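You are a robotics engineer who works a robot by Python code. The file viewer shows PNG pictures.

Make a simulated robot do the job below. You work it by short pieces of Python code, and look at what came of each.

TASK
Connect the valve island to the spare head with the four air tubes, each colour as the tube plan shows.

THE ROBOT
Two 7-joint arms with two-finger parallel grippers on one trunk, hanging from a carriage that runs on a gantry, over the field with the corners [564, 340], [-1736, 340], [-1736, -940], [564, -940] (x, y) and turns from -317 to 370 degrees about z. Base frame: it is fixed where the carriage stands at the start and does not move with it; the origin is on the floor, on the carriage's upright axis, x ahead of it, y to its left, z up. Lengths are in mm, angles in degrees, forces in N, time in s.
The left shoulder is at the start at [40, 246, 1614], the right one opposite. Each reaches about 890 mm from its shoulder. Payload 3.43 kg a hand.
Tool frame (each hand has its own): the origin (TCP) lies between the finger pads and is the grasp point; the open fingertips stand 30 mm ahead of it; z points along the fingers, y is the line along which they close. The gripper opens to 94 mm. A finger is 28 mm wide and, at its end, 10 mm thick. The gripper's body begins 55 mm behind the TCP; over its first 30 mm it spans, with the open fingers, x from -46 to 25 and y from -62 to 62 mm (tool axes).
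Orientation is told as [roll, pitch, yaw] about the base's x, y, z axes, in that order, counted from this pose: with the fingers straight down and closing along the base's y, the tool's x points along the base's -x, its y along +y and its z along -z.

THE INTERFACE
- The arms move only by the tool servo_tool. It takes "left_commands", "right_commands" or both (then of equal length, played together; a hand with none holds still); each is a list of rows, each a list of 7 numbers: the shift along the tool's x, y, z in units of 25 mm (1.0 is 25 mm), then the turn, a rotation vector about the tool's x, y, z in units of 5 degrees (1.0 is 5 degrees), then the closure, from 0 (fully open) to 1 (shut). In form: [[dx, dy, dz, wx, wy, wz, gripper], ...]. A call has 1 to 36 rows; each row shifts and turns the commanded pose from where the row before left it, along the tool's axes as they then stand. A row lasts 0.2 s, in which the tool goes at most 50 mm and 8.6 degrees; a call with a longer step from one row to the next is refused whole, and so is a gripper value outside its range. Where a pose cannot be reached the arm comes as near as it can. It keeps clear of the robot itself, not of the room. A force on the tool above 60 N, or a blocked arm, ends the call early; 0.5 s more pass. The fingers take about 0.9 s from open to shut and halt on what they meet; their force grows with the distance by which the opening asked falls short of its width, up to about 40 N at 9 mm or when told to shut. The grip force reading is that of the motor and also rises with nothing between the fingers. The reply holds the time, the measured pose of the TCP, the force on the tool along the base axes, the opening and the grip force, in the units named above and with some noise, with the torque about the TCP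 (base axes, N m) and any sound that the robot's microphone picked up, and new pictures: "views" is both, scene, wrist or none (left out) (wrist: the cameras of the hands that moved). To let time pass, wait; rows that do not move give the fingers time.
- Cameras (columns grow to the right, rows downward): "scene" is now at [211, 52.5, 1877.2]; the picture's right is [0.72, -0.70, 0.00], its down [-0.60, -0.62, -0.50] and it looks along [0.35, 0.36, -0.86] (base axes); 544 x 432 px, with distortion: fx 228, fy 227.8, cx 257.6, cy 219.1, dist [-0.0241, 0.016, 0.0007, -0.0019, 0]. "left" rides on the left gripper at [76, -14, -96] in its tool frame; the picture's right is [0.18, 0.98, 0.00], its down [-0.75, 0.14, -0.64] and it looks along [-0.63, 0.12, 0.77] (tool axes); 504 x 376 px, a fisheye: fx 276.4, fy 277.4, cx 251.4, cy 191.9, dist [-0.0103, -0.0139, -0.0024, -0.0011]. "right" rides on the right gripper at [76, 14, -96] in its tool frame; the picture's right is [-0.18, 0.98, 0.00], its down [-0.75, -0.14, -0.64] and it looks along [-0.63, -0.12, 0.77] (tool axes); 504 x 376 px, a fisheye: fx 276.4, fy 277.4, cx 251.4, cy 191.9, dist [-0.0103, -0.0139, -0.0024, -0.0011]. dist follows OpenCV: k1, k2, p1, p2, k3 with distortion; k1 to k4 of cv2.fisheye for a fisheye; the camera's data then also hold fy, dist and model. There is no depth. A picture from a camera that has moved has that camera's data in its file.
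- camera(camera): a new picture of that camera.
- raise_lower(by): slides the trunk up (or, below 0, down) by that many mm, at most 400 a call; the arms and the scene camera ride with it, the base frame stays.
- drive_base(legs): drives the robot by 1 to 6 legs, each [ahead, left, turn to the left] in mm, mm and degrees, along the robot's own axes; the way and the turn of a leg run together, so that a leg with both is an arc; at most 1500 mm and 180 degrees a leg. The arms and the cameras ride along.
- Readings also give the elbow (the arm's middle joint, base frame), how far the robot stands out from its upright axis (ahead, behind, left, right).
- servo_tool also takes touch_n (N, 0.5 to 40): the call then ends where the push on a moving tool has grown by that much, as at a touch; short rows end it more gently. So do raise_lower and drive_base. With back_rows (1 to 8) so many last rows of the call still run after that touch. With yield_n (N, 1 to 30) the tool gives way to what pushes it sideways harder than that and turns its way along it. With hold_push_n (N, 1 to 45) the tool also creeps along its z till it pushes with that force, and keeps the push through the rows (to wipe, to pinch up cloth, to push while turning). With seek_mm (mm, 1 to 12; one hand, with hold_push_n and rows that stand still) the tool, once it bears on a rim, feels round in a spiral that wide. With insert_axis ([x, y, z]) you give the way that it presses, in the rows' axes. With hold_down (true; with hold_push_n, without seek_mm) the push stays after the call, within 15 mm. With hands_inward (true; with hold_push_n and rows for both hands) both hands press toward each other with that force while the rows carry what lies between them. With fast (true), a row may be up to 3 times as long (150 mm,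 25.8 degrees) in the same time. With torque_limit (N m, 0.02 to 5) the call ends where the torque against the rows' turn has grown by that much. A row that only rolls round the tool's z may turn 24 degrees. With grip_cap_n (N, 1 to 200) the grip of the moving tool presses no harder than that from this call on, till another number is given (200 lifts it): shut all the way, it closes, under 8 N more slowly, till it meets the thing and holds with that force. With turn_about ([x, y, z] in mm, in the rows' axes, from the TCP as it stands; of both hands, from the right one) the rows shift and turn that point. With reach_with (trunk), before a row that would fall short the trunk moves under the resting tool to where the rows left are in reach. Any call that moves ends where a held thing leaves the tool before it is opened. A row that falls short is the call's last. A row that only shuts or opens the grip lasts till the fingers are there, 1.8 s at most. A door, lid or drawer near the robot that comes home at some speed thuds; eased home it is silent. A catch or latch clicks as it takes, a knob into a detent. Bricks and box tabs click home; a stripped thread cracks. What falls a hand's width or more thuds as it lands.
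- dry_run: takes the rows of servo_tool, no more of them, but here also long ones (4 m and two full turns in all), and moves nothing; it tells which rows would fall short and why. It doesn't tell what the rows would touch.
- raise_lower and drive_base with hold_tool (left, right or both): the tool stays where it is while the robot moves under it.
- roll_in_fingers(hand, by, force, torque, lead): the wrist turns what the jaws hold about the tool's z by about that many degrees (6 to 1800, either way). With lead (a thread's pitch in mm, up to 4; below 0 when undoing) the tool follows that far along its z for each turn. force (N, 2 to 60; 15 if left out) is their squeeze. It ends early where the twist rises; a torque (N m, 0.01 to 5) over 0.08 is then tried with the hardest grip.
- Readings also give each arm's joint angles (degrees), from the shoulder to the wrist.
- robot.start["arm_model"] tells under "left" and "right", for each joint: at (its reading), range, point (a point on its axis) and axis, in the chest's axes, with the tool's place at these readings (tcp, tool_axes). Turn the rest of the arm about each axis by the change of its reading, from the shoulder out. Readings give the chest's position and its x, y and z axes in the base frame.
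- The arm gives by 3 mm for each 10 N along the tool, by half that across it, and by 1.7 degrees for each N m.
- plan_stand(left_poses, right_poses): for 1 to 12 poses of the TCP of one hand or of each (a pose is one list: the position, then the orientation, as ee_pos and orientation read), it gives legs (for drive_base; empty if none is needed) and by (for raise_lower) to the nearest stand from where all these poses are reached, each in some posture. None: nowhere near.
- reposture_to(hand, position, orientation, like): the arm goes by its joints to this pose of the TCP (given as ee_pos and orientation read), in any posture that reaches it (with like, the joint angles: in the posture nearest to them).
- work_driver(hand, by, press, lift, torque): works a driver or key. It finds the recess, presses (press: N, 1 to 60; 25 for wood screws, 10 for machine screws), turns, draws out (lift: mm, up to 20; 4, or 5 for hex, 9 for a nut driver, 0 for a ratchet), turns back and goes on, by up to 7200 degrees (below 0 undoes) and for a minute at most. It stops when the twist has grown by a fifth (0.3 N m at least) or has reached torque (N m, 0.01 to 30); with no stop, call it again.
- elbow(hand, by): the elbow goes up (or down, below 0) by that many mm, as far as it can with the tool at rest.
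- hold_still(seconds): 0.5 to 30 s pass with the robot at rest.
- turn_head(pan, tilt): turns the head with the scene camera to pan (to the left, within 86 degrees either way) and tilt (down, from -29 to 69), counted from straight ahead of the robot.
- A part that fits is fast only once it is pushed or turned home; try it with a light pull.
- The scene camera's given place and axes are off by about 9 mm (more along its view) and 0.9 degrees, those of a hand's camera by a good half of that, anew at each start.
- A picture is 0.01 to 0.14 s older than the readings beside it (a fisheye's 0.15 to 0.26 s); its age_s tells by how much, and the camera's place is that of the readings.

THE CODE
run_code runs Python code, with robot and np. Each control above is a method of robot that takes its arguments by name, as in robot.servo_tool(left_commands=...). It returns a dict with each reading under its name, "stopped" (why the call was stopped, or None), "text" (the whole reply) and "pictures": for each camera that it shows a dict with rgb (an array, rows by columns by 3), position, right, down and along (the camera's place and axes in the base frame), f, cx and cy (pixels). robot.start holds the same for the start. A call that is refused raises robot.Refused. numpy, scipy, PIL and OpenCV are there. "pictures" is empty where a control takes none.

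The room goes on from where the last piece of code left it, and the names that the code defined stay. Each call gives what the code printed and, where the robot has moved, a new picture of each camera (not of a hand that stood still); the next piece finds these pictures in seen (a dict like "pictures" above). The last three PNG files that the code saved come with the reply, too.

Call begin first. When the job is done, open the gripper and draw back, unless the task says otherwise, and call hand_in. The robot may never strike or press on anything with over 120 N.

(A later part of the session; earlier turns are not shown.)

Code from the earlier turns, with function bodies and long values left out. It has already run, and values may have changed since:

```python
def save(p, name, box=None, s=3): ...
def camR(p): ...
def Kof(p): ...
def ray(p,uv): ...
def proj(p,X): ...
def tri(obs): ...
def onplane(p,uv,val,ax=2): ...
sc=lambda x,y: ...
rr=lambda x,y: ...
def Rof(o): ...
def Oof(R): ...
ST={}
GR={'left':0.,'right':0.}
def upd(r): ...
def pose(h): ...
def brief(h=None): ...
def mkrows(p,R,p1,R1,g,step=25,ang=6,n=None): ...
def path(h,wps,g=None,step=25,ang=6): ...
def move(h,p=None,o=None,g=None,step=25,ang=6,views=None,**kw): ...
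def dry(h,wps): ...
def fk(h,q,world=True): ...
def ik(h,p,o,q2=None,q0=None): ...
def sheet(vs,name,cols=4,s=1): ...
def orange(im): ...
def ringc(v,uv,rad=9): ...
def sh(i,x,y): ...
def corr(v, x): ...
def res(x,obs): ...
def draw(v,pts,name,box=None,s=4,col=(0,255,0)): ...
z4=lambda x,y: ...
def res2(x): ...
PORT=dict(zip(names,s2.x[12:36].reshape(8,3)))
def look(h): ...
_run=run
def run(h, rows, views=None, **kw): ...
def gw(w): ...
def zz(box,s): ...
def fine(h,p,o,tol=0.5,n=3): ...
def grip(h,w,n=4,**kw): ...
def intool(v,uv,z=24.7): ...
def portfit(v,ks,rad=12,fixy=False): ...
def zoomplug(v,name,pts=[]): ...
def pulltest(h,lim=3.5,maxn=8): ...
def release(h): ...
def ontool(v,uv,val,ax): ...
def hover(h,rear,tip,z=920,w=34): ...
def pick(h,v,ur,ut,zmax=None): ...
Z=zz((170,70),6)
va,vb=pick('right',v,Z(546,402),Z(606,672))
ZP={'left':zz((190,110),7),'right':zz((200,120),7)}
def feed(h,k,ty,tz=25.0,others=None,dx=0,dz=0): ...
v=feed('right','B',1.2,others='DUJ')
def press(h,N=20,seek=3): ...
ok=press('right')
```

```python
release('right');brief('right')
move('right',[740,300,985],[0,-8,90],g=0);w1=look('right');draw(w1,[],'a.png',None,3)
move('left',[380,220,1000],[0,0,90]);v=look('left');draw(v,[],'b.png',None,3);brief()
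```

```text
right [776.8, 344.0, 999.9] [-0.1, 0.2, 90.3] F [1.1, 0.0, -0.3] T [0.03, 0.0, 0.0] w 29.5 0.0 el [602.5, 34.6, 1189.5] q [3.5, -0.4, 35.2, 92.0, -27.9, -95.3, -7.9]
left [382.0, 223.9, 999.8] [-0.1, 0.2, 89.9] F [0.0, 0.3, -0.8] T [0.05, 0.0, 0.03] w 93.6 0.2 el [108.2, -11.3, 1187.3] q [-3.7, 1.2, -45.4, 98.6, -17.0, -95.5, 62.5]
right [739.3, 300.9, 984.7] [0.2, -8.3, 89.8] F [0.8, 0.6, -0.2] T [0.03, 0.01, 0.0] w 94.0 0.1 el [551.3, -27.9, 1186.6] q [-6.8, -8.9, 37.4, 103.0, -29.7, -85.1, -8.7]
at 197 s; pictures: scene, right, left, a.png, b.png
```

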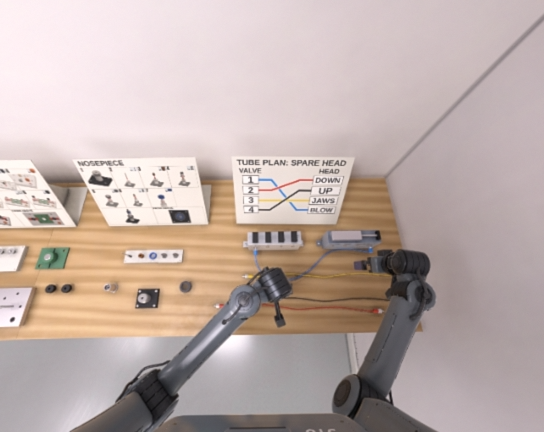

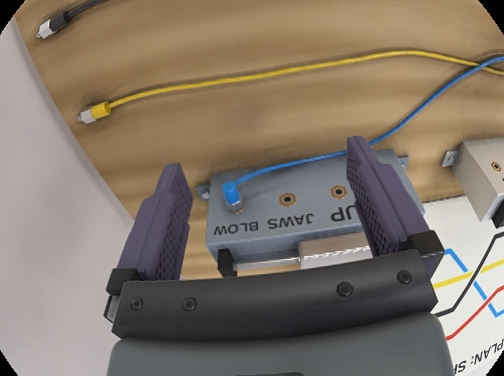

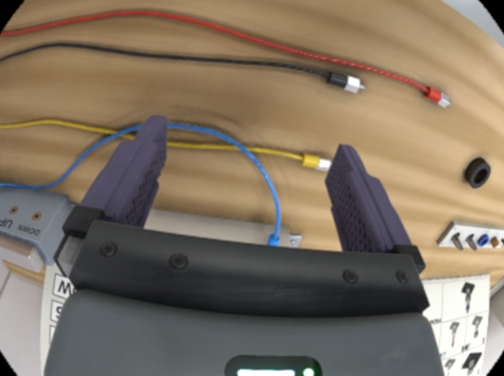

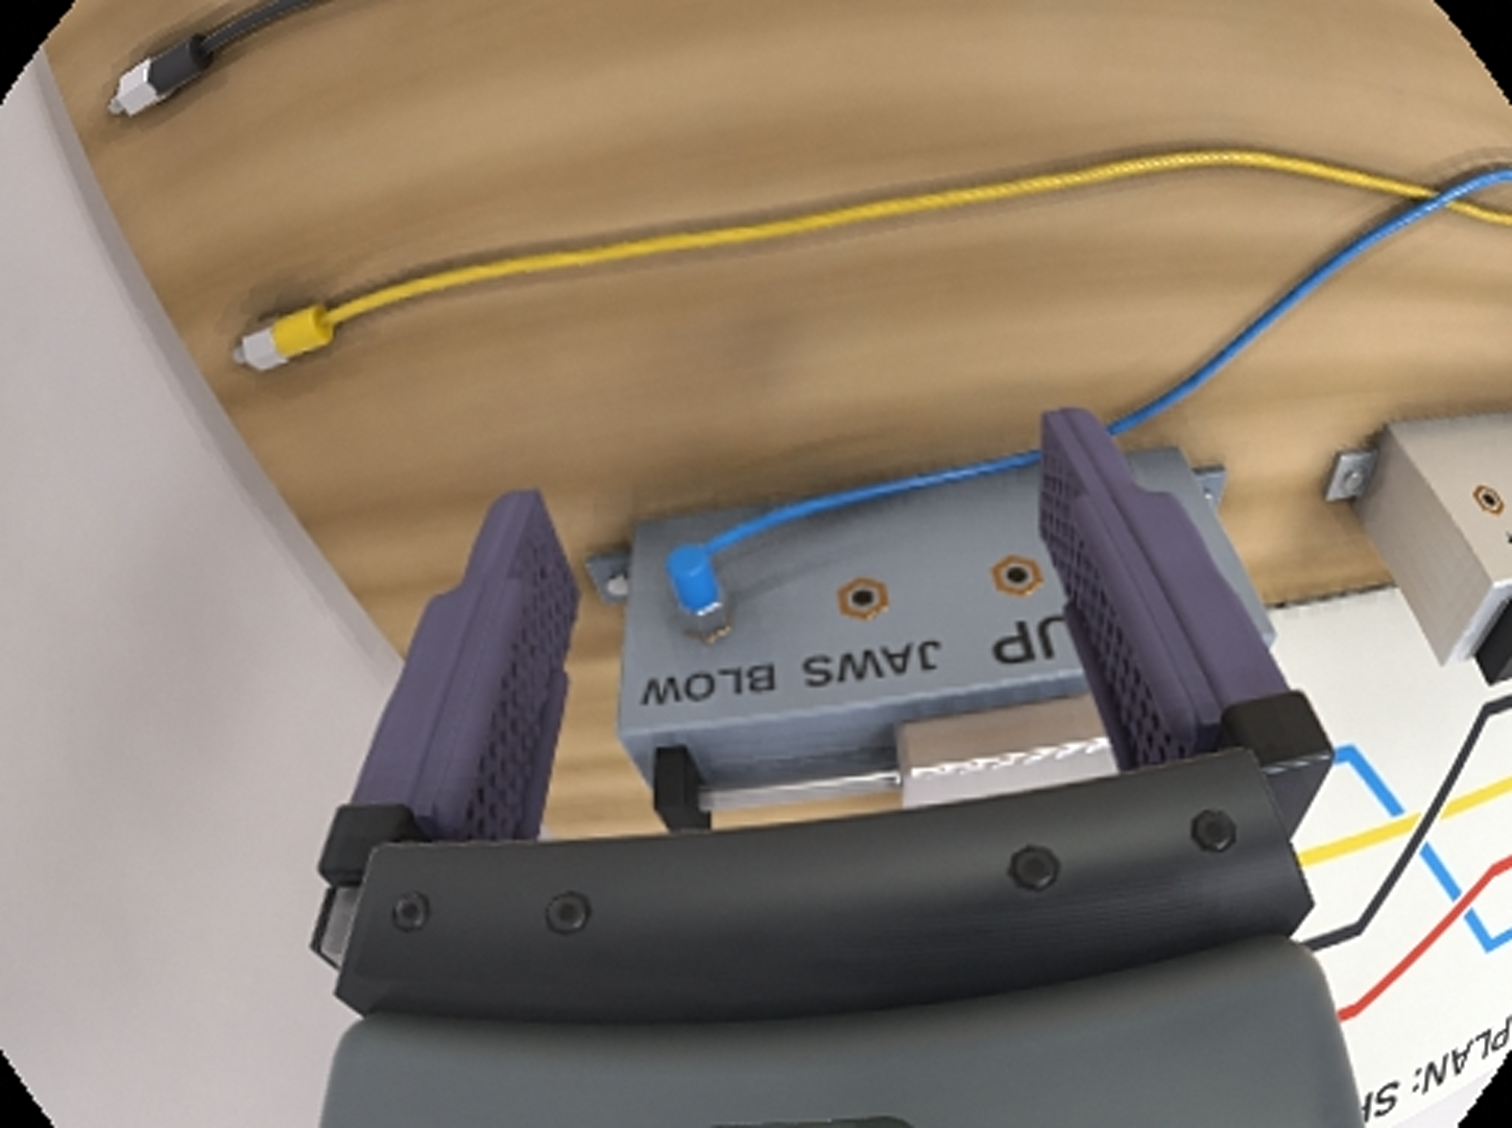

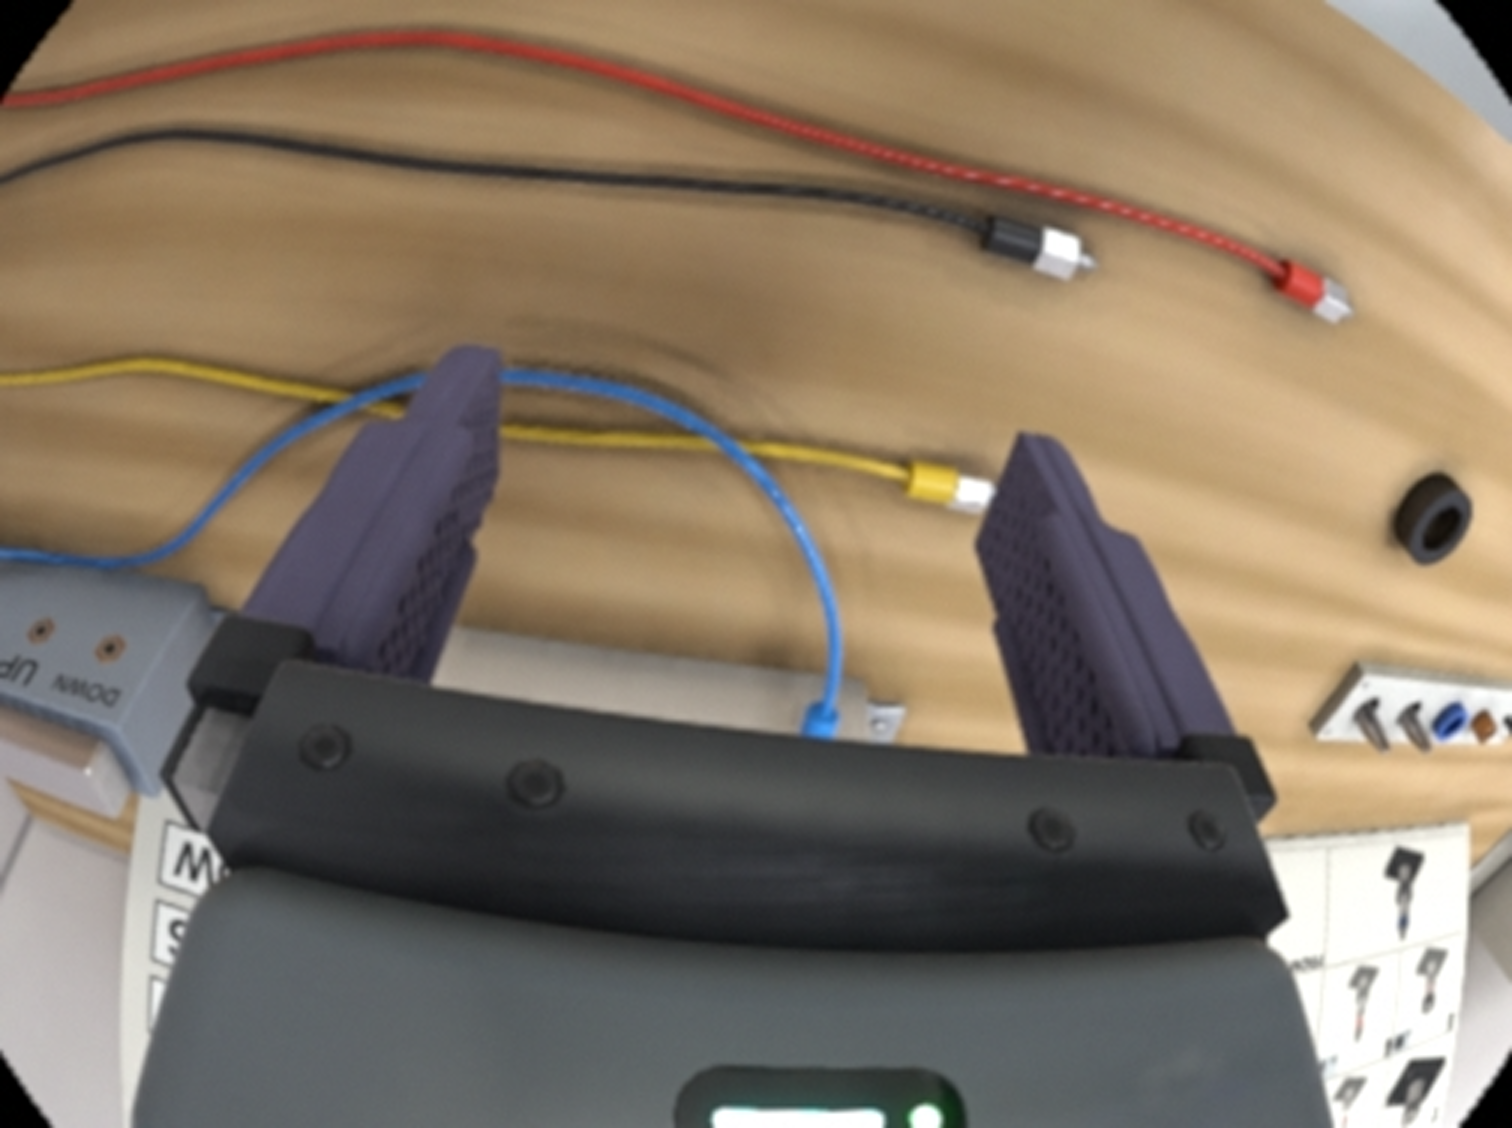

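```python
E=zz((0,0),3)
for n,u in dict(yrear=(908,478),yfr=(993,497),krear=(985,232),ktip=(1095,264),rrear=(1282,272),rtip=(1352,313)).items(): print(n,onplane(v,E(*u),866))
yr,yf=onplane(v,E(908,478),866),onplane(v,E(993,497),866)
move('right',[640,230,1000],[0,0,90]);move('left',[270,230,1000],[0,0,110])
r=upd(robot.drive_base(legs=[[0,-50,0]]));print(r['stopped'],ST['robot x, y, heading'])
def gohover(h,rear,tip,w=34,z=918,name='a.png'):
    g,yaw=hover(h,rear,tip);print('hover',g,yaw)
    run(h,path(h,[([*g,965],[0,0,yaw])],g=gw(w)))
    move(h,[*g,z],[0,0,yaw],step=12);v=look(h);brief(h)
    draw(v,[rear,tip],name,(170,70,350,230),6);return v
v=gohover('left',yr,yf)
```

```text
yrear [318.51 285.15 866.  ]
yfr [286.63 286.71 866.  ]
krear [318.41 197.51 866.  ]
ktip [281.54 197.81 866.  ]
rrear [213.59 178.48 866.  ]
rtip [175.68 181.37 866.  ]
None [387.7, -48.3, 89.9]
hover [308.03 285.66] 177.18785845213603
left [307.6, 285.3, 916.3] [-0.1, 0.1, 177.3] F [-0.2, 0.2, 0.2] T [0.01, 0.0, -0.01] w 34.0 0.1 el [148.8, -30.5, 1189.0] q [-7.6, 1.4, -29.7, 89.2, 17.2, -81.4, 100.1]
at 206 s; pictures: scene, right, left, a.png
```

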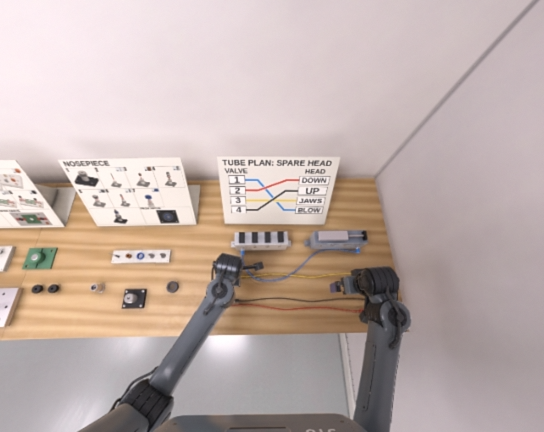

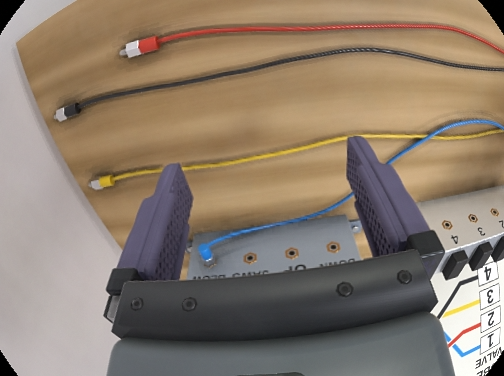

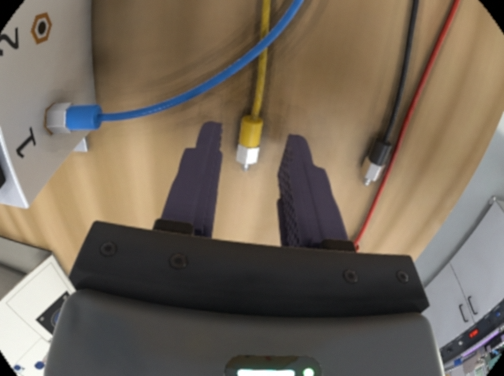

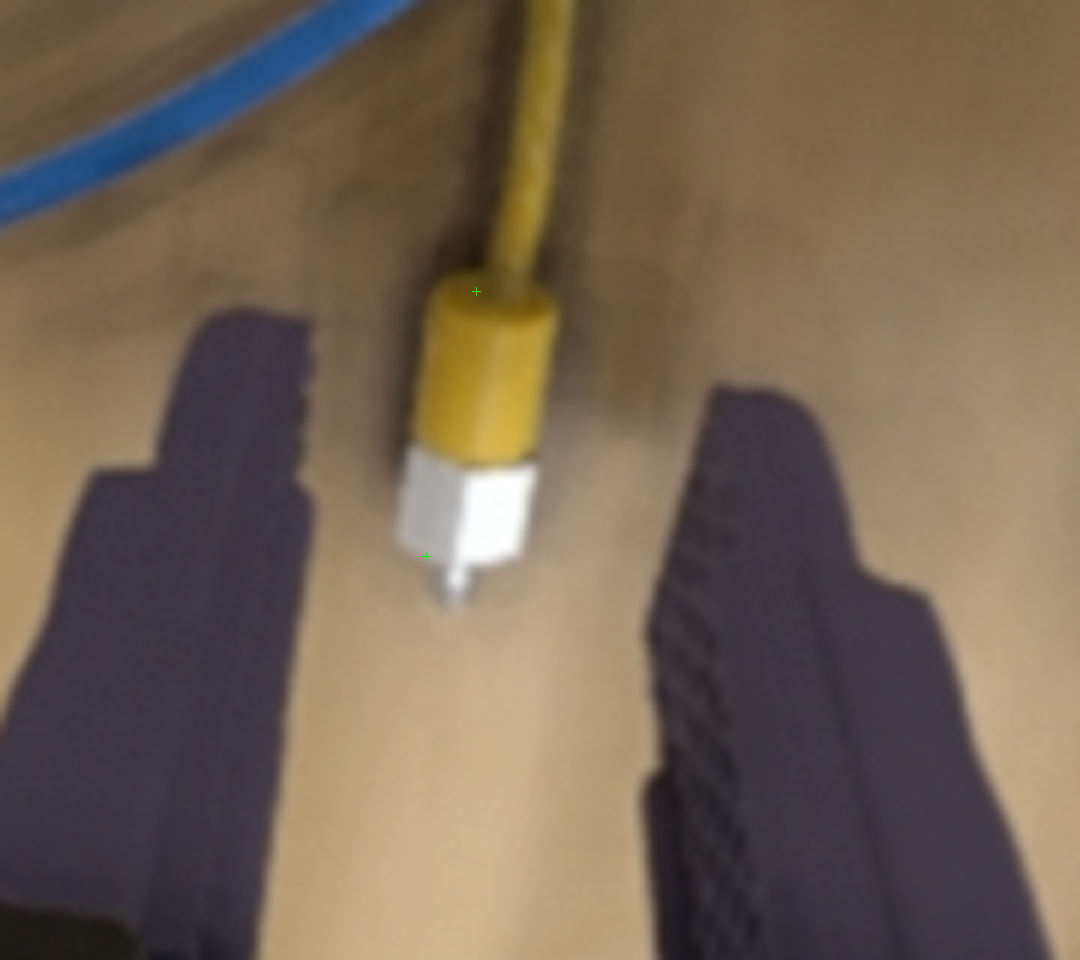

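```python
def pick(h,v,ur,ut,lift=44):
    rear=onplane(v,ur,866);tip=onplane(v,ut,866);g,yaw=hover(h,rear,tip);print('rear',rear,'tip',tip,'len',np.linalg.norm(tip-rear),'grasp',g,yaw)
    o=[0,0,yaw]
    move(h,[*g,900],o,step=6);fine(h,np.array([*g,900]),o,tol=1.0,n=1)
    r=move(h,[*g,885],o,step=1.5,touch_n=3);brief(h)
    p,R=pose(h)
    if p[2]>892.5: raise RuntimeError('touched high')
    move(h,p+[0,0,0.9]);grip(h,0,5);va=look(h);brief(h)
    gp,gR=pose(h);move(h,gp+[0,0,lift],step=10);vb=look(h);brief(h)
    save(np.hstack([zoomplug(va,None),zoomplug(vb,None)]),'a.png',s=1)
    return va,vb
va,vbL=pick('left',v,Z(495,297),Z(451,598),lift=12)
run('left',path('left',[([250,270,905],[0,0,185]),([200,245,910],[0,0,185])],step=10));brief('left')
move('right',[740,230,985],[0,0,50]);w1=look('right');brief('right');draw(w1,[],'b.png',None,3);
```

```text
rear [318.09 283.2  866.  ] tip [281.45 283.35 866.  ] len 36.64308853167353 grasp [307.6  283.24] 179.75234238301445
  >> stopped in row 9 (left hand): the force on the tool changed by as much as was asked; the commanded pose now lies on the row's line, as far along as the tool got
left [309.0, 284.4, 889.8] [-0.1, 0.0, 179.9] F [0.0, 0.5, -0.2] T [-0.04, -0.03, 0.01] w 34.0 0.2 el [163.5, -25.0, 1188.6] q [-7.2, -0.6, -28.2, 83.8, 17.6, -77.0, 100.8]
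STOPPED stopped in row 9 (left hand): the force on the tool changed by as much as was asked; the commanded pose now lies on the row's line, as far along as the tool got
left [306.6, 284.5, 891.2] [-0.1, 0.0, 179.9] F [0.2, 0.3, 0.0] T [0.0, 0.03, 0.01] w 12.9 39.7 el [162.1, -26.3, 1188.6] q [-7.3, -0.4, -28.0, 84.1, 17.5, -77.2, 100.7]
left [307.0, 283.8, 902.7] [-0.1, 0.0, 179.9] F [-0.3, -0.5, 0.8] T [-0.05, 0.0, 0.01] w 12.9 39.8 el [157.6, -28.7, 1188.7] q [-7.6, 0.3, -29.0, 86.6, 18.4, -79.2, 100.7]
left [201.2, 242.4, 910.9] [-0.1, -0.1, -175.3] F [-0.2, 0.1, -0.5] T [0.0, -0.03, 0.03] w 12.9 39.9 el [137.2, -99.5, 1198.1] q [-20.2, 1.8, -12.6, 99.4, 14.5, -78.8, 93.1]
right [741.3, 227.2, 987.0] [-0.2, 0.0, 49.9] F [0.3, 0.1, -0.7] T [-0.01, 0.0, -0.01] w 94.0 0.0 el [590.8, -100.9, 1201.3] q [-19.9, -9.6, 24.7, 112.8, -10.5, -90.9, 24.0]
at 219 s; pictures: scene, right, left, a.png, b.png
```

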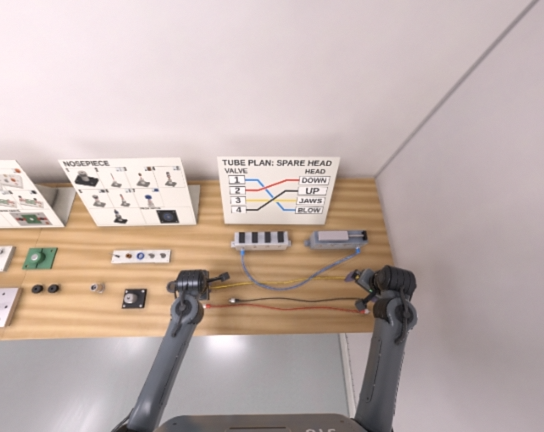

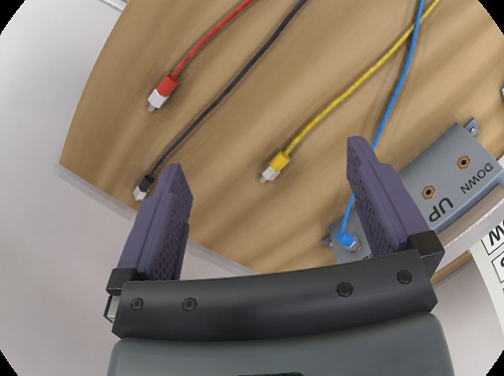

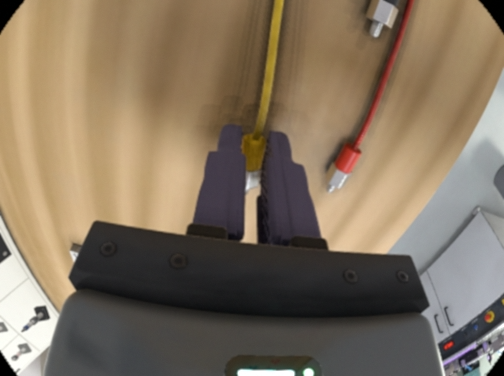

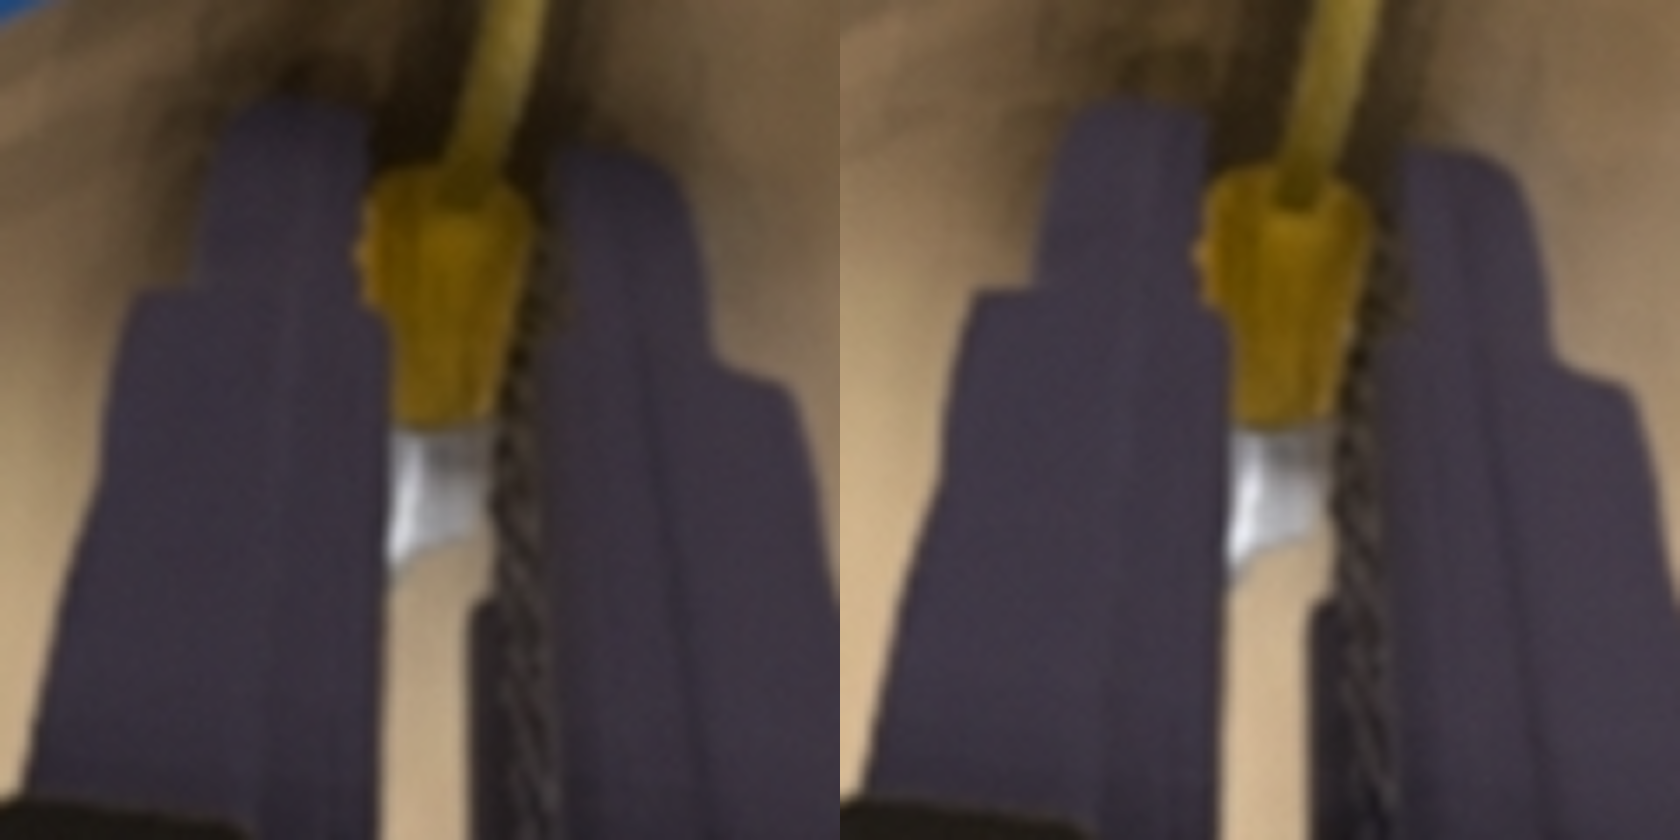

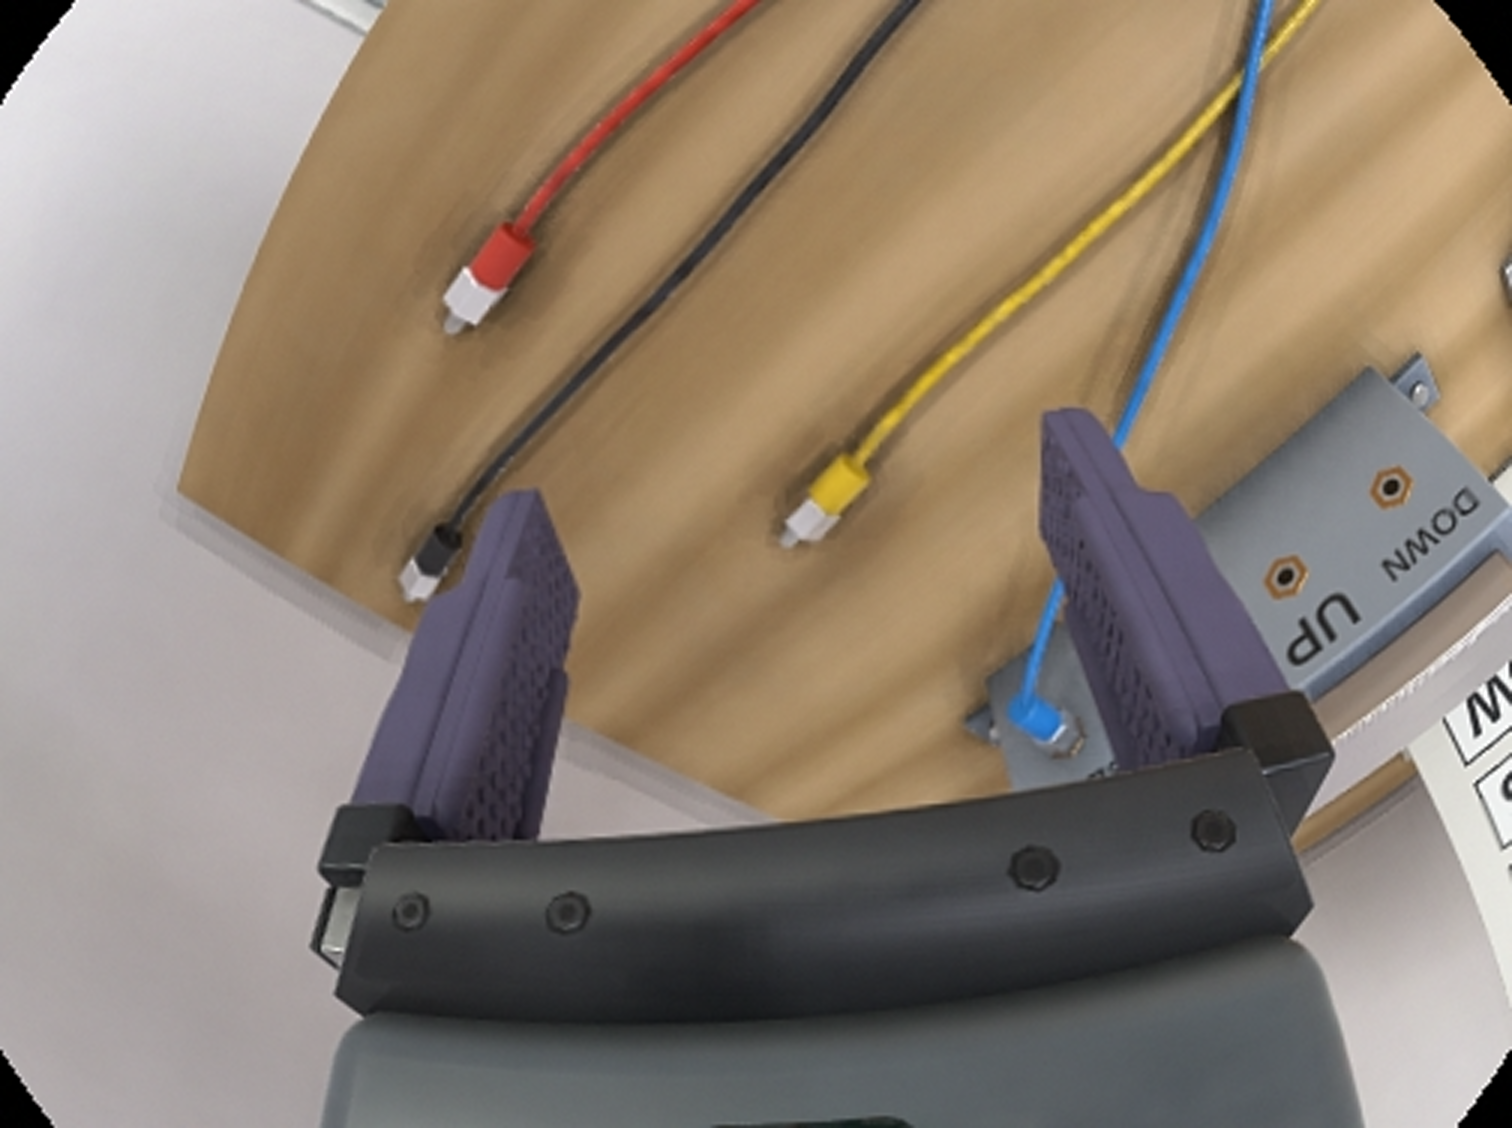

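```python
yr,yt=onplane(w1,E(856,465),866),onplane(w1,E(786,543),866);print(yr,yt)
v=gohover('right',yr,yt)
sv=robot.camera(camera='scene')['pictures']['scene'];save(sv,'b.png',(150,210,420,350),5)
```

```text
[761.16 275.   866.  ] [798.01 278.11 866.  ]
hover [771.62 275.88] 4.8260751672155795
right [771.1, 275.8, 918.4] [0.1, -0.4, 4.8] F [-1.0, 0.4, -0.5] T [0.02, 0.0, 0.03] w 34.2 0.0 el [615.0, -42.9, 1187.4] q [-9.9, -5.6, 23.2, 93.3, 10.1, -81.6, 51.3]
at 224 s; pictures: scene, right, a.png, b.png
```

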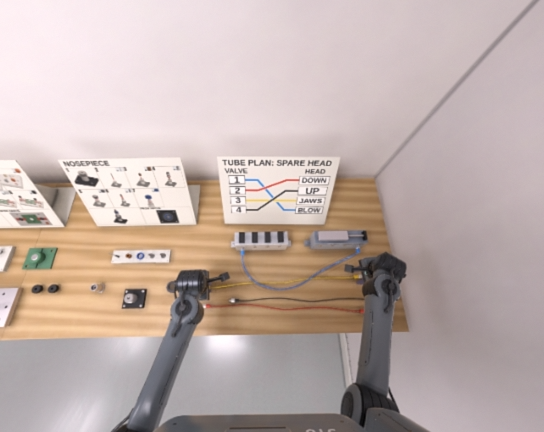

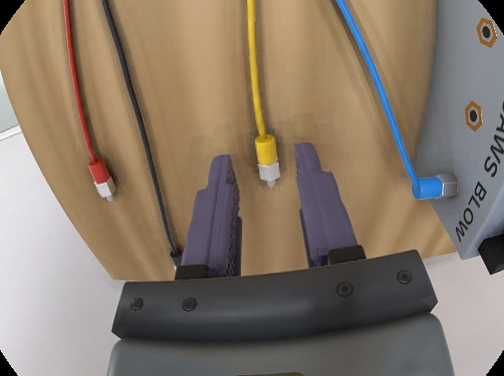

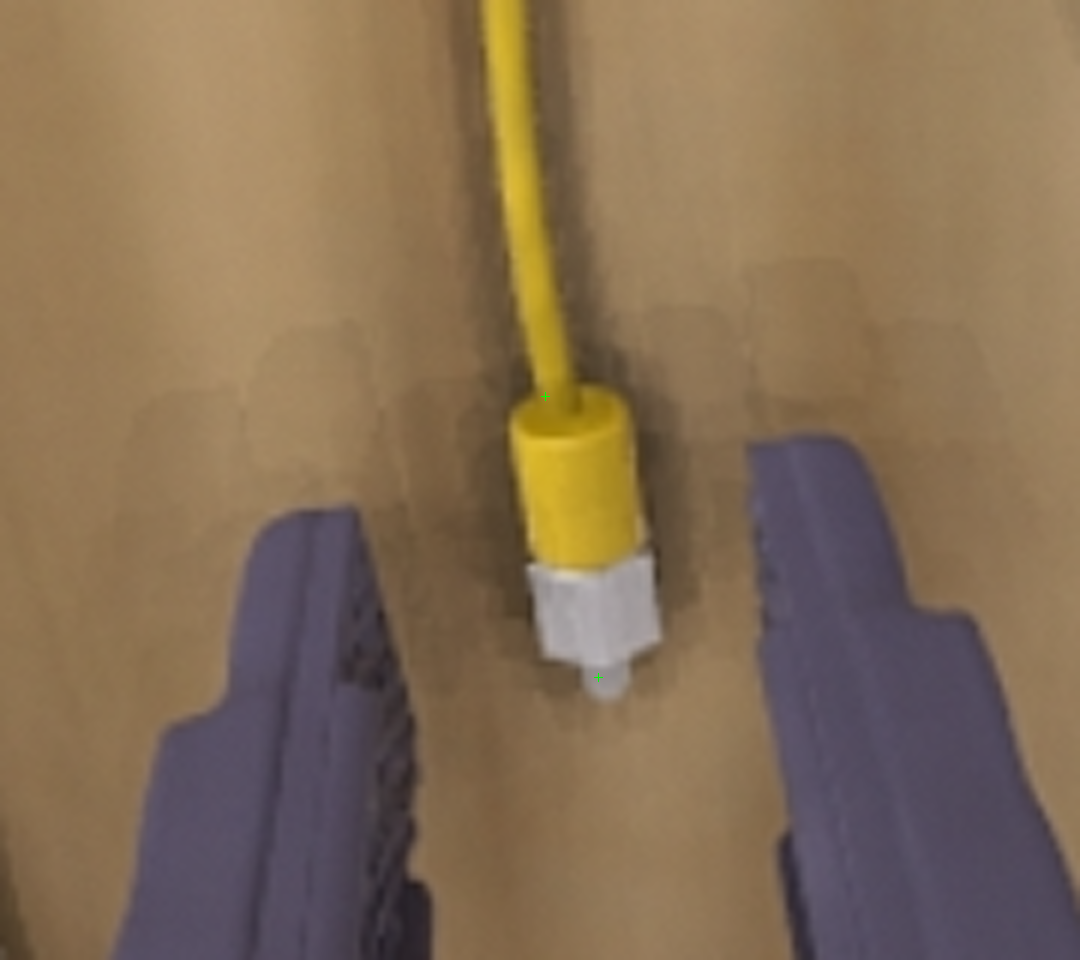

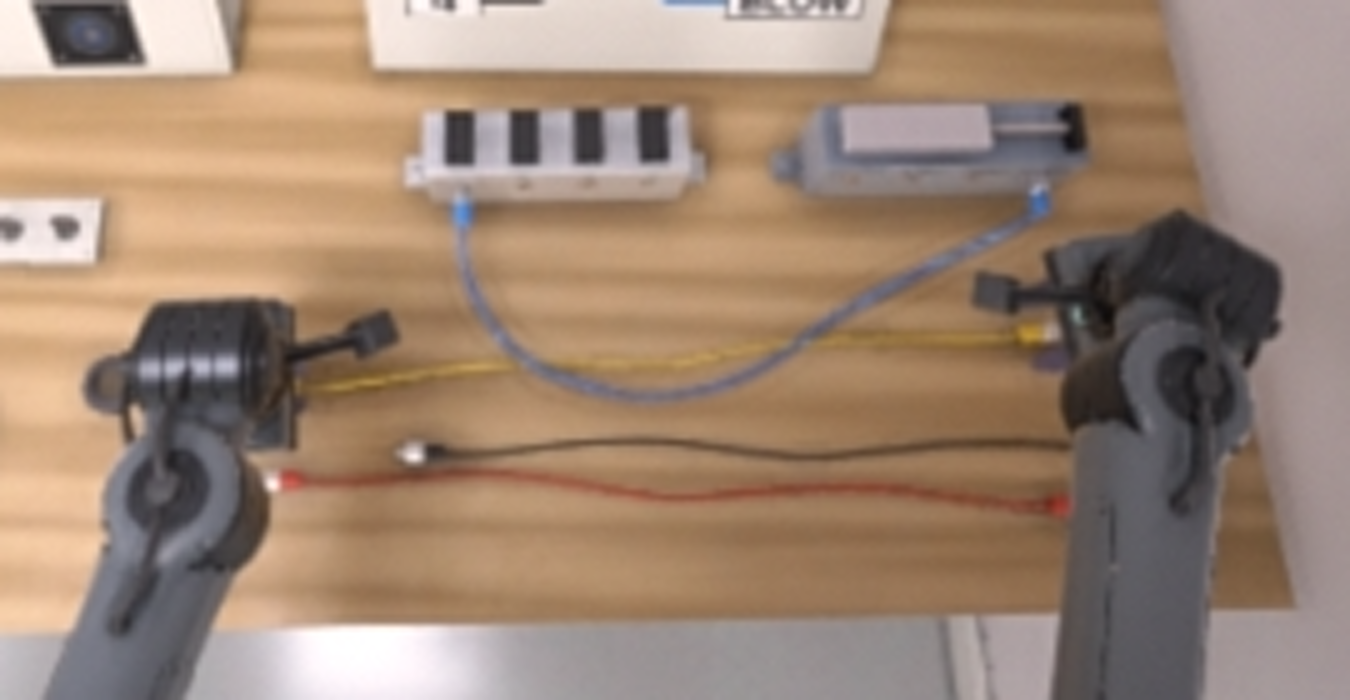

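```python
def both(pl,ol,pr,orr,step=12,ang=4):
    (a,A),(b,B)=pose('left'),pose('right')
    n=max(len(mkrows(a,A,pl,Rof(ol),0,step,ang)),len(mkrows(b,B,pr,Rof(orr),0,step,ang)))
    L=mkrows(a,A,pl,Rof(ol),GR['left'],n=n);Rr=mkrows(b,B,pr,Rof(orr),GR['right'],n=n)
    for i in range(0,n,5):
        r=upd(robot.servo_tool(left_commands=L[i:i+5],right_commands=Rr[i:i+5]))
        if r['stopped'] or any('out of reach' in k for k in r) or 'leant' in r['text']: print(r['text']);raise RuntimeError('stop')
        if ST['right_elbow'][0]>810: raise RuntimeError('elbow')
        F=max(np.linalg.norm(ST['left_wrist_force']),np.linalg.norm(ST['right_wrist_force']))
        if F>5: brief();raise RuntimeError('force')
def scene(name='c.png'):
    sv=robot.camera(camera='scene')['pictures']['scene'];save(sv,name,(150,210,420,360),5);return sv
p,R=pose('left');move('left',p+[6,0,0])
va,vbR=pick('right',v,Z(569,412),Z(607,686),lift=15)
both([209,185,935],[0,0,182],[768,190,935],[0,0,2])
both([212,165,965],[0,0,180],[766,165,965],[0,0,0]);brief();scene();
```

```text
rear [763.31 277.34 866.  ] tip [799.5 279.1 866. ] len 36.228882110576066 grasp [773.8  277.85] 2.785026308179502
  >> stopped in row 9 (right hand): the force on the tool changed by as much as was asked; the commanded pose now lies on the row's line, as far along as the tool got
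right [774.2, 277.6, 890.4] [0.2, 0.0, 2.8] F [0.0, -0.9, -0.6] T [0.01, 0.03, 0.02] w 34.2 0.3 el [612.1, -26.1, 1190.3] q [-7.4, -6.1, 25.3, 86.9, 10.0, -77.2, 51.3]
STOPPED stopped in row 9 (right hand): the force on the tool changed by as much as was asked; the commanded pose now lies on the row's line, as far along as the tool got
right [772.6, 277.5, 891.5] [0.2, 0.0, 2.8] F [-0.1, 0.2, -0.3] T [0.02, -0.02, 0.0] w 13.4 39.7 el [613.0, -29.9, 1187.5] q [-7.5, -6.1, 25.3, 87.1, 10.0, -77.4, 51.3]
right [774.4, 278.0, 907.1] [0.2, 0.0, 2.8] F [0.3, -0.3, 0.4] T [-0.04, 0.03, 0.01] w 13.4 40.0 el [613.3, -30.8, 1189.6] q [-8.3, -6.0, 24.7, 90.3, 10.5, -79.9, 51.3]
left [214.0, 164.5, 965.4] [0.1, -0.2, -179.9] F [0.7, -0.1, -0.8] T [-0.01, 0.02, 0.03] w 12.9 40.1 el [85.7, -161.5, 1227.2] q [-31.9, 12.1, -22.6, 117.2, 20.4, -83.1, 95.5]
right [766.9, 165.1, 964.9] [-0.2, -0.1, 0.0] F [0.6, -0.2, 0.0] T [0.01, 0.06, 0.01] w 13.4 40.0 el [577.9, -98.4, 1201.2] q [-18.6, -13.6, 45.8, 110.4, -62.7, -85.6, 105.0]
at 238 s; pictures: scene, right, left, a.png, c.png
```

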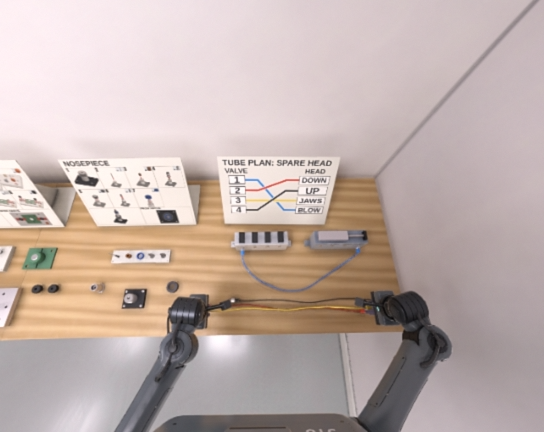

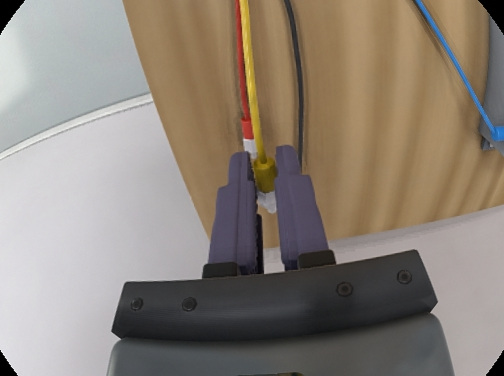

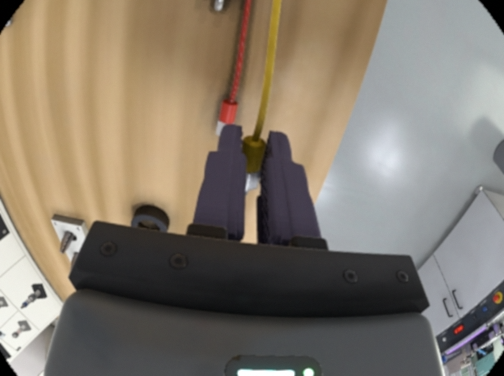

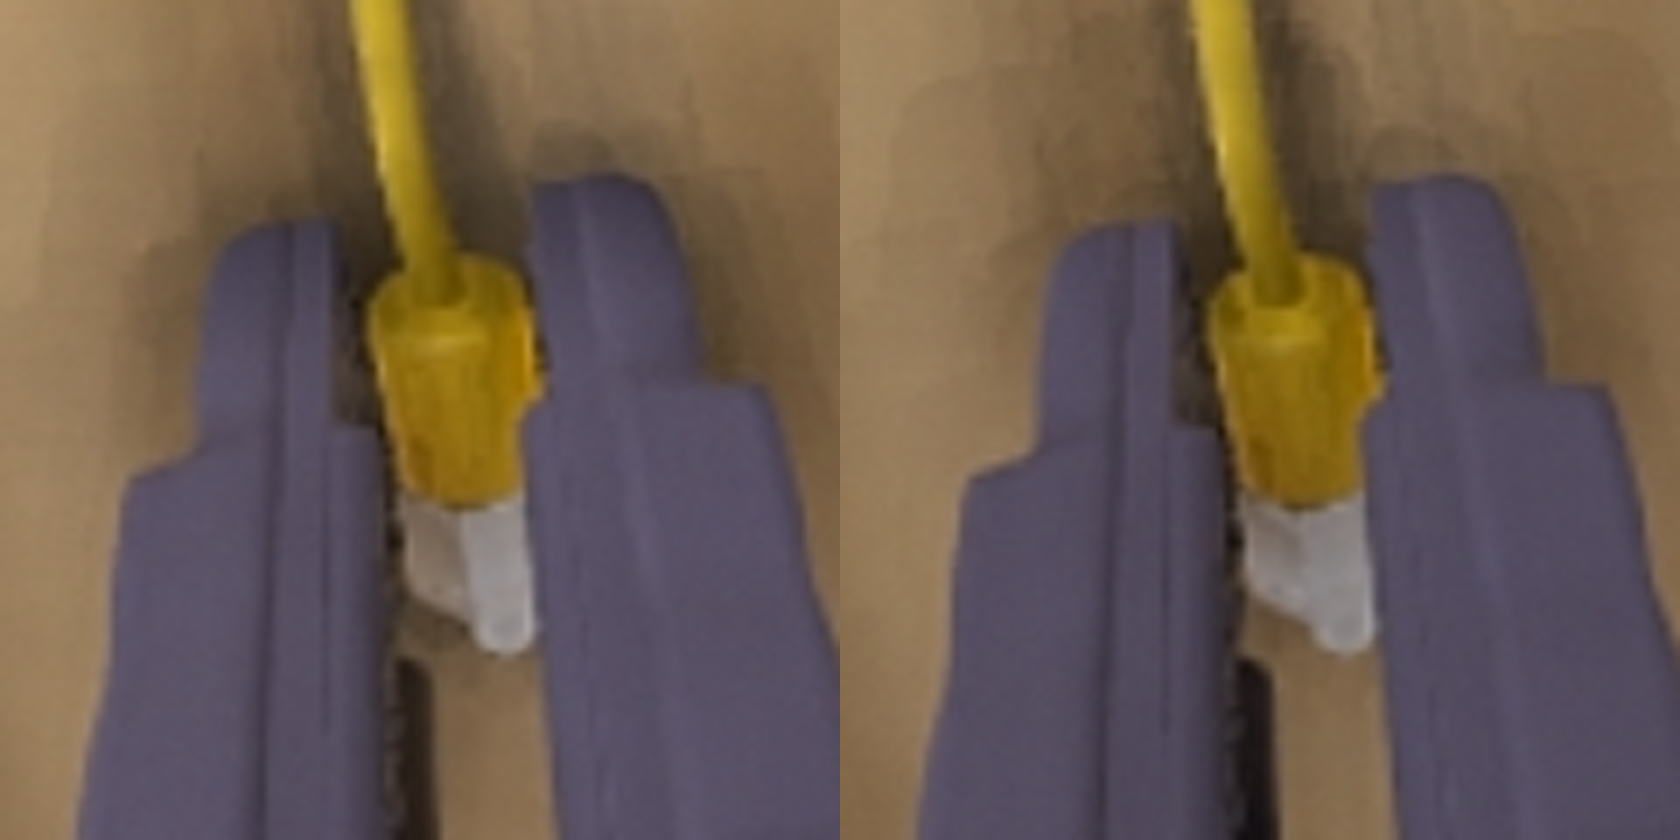

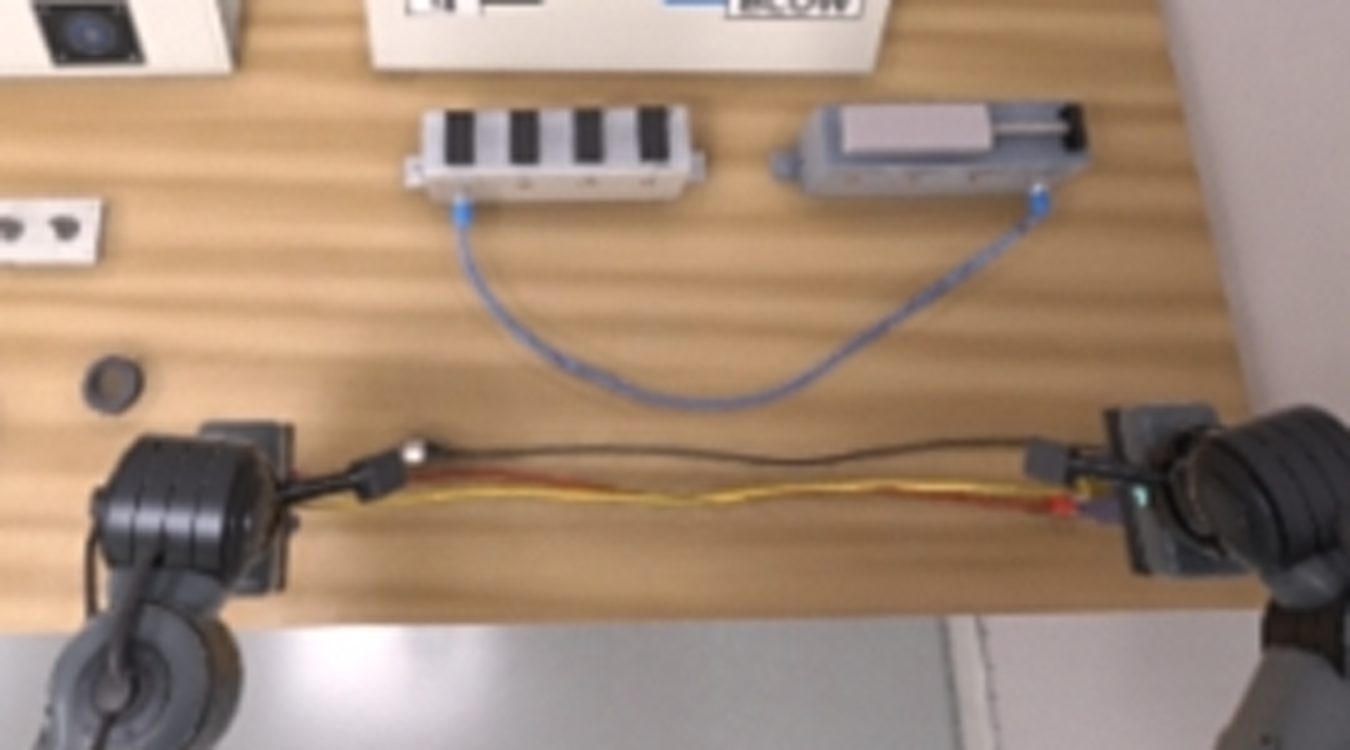

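```python
both([225,270,990],[0,0,165],[765,270,990],[0,0,20])
both([330,310,990],[0,0,110],[745,310,990],[0,0,70])
both([428,325,975],[0,0,90],[728,325,975],[0,0,90]);brief();scene('b.png')
both([429,340,936],[0,0,90],[728,325,950],[0,0,90]);brief();scene()
vL=look('left');zoomplug(vL,'a.png',[PORT['3']])
print('L rear',intool(vbL,ZP['left'](452,200)),'R rear',intool(vbR,ZP['right'](449,299)),'tip',intool(vbR,ZP['right'](503,634)))
```

```text
left [427.1, 325.0, 975.5] [0.3, -0.2, 90.4] F [-0.3, 0.3, 0.0] T [-0.02, 0.0, 0.0] w 12.9 39.7 el [191.6, 51.0, 1196.2] q [6.8, -5.0, -37.9, 81.7, -11.7, -90.2, 50.5]
right [729.2, 322.9, 976.7] [-0.2, 0.0, 90.1] F [-0.5, 0.2, -0.8] T [-0.01, 0.02, -0.03] w 13.4 40.0 el [636.7, 16.4, 1188.5] q [0.4, -2.7, 29.9, 92.1, -69.3, -92.9, 39.0]
left [430.6, 337.0, 935.8] [-0.1, 0.1, 89.8] F [0.2, -0.1, -0.2] T [-0.02, -0.02, 0.02] w 13.0 39.5 el [200.6, 72.2, 1201.0] q [9.9, -6.2, -38.0, 71.4, -11.2, -82.8, 49.5]
right [727.9, 325.2, 951.0] [0.2, 0.1, 90.0] F [-0.6, 0.1, -0.7] T [-0.01, -0.01, 0.01] w 13.4 40.1 el [673.5, 9.0, 1188.7] q [-1.3, 4.2, 21.7, 87.4, -64.0, -85.0, 42.0]
L rear [12.2   1.19 24.7 ] R rear [ 9.32  0.2  24.7 ] tip [-25.89  -0.5   24.7 ]
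at 251 s; pictures: scene, right, left, b.png, c.png, a.png
```

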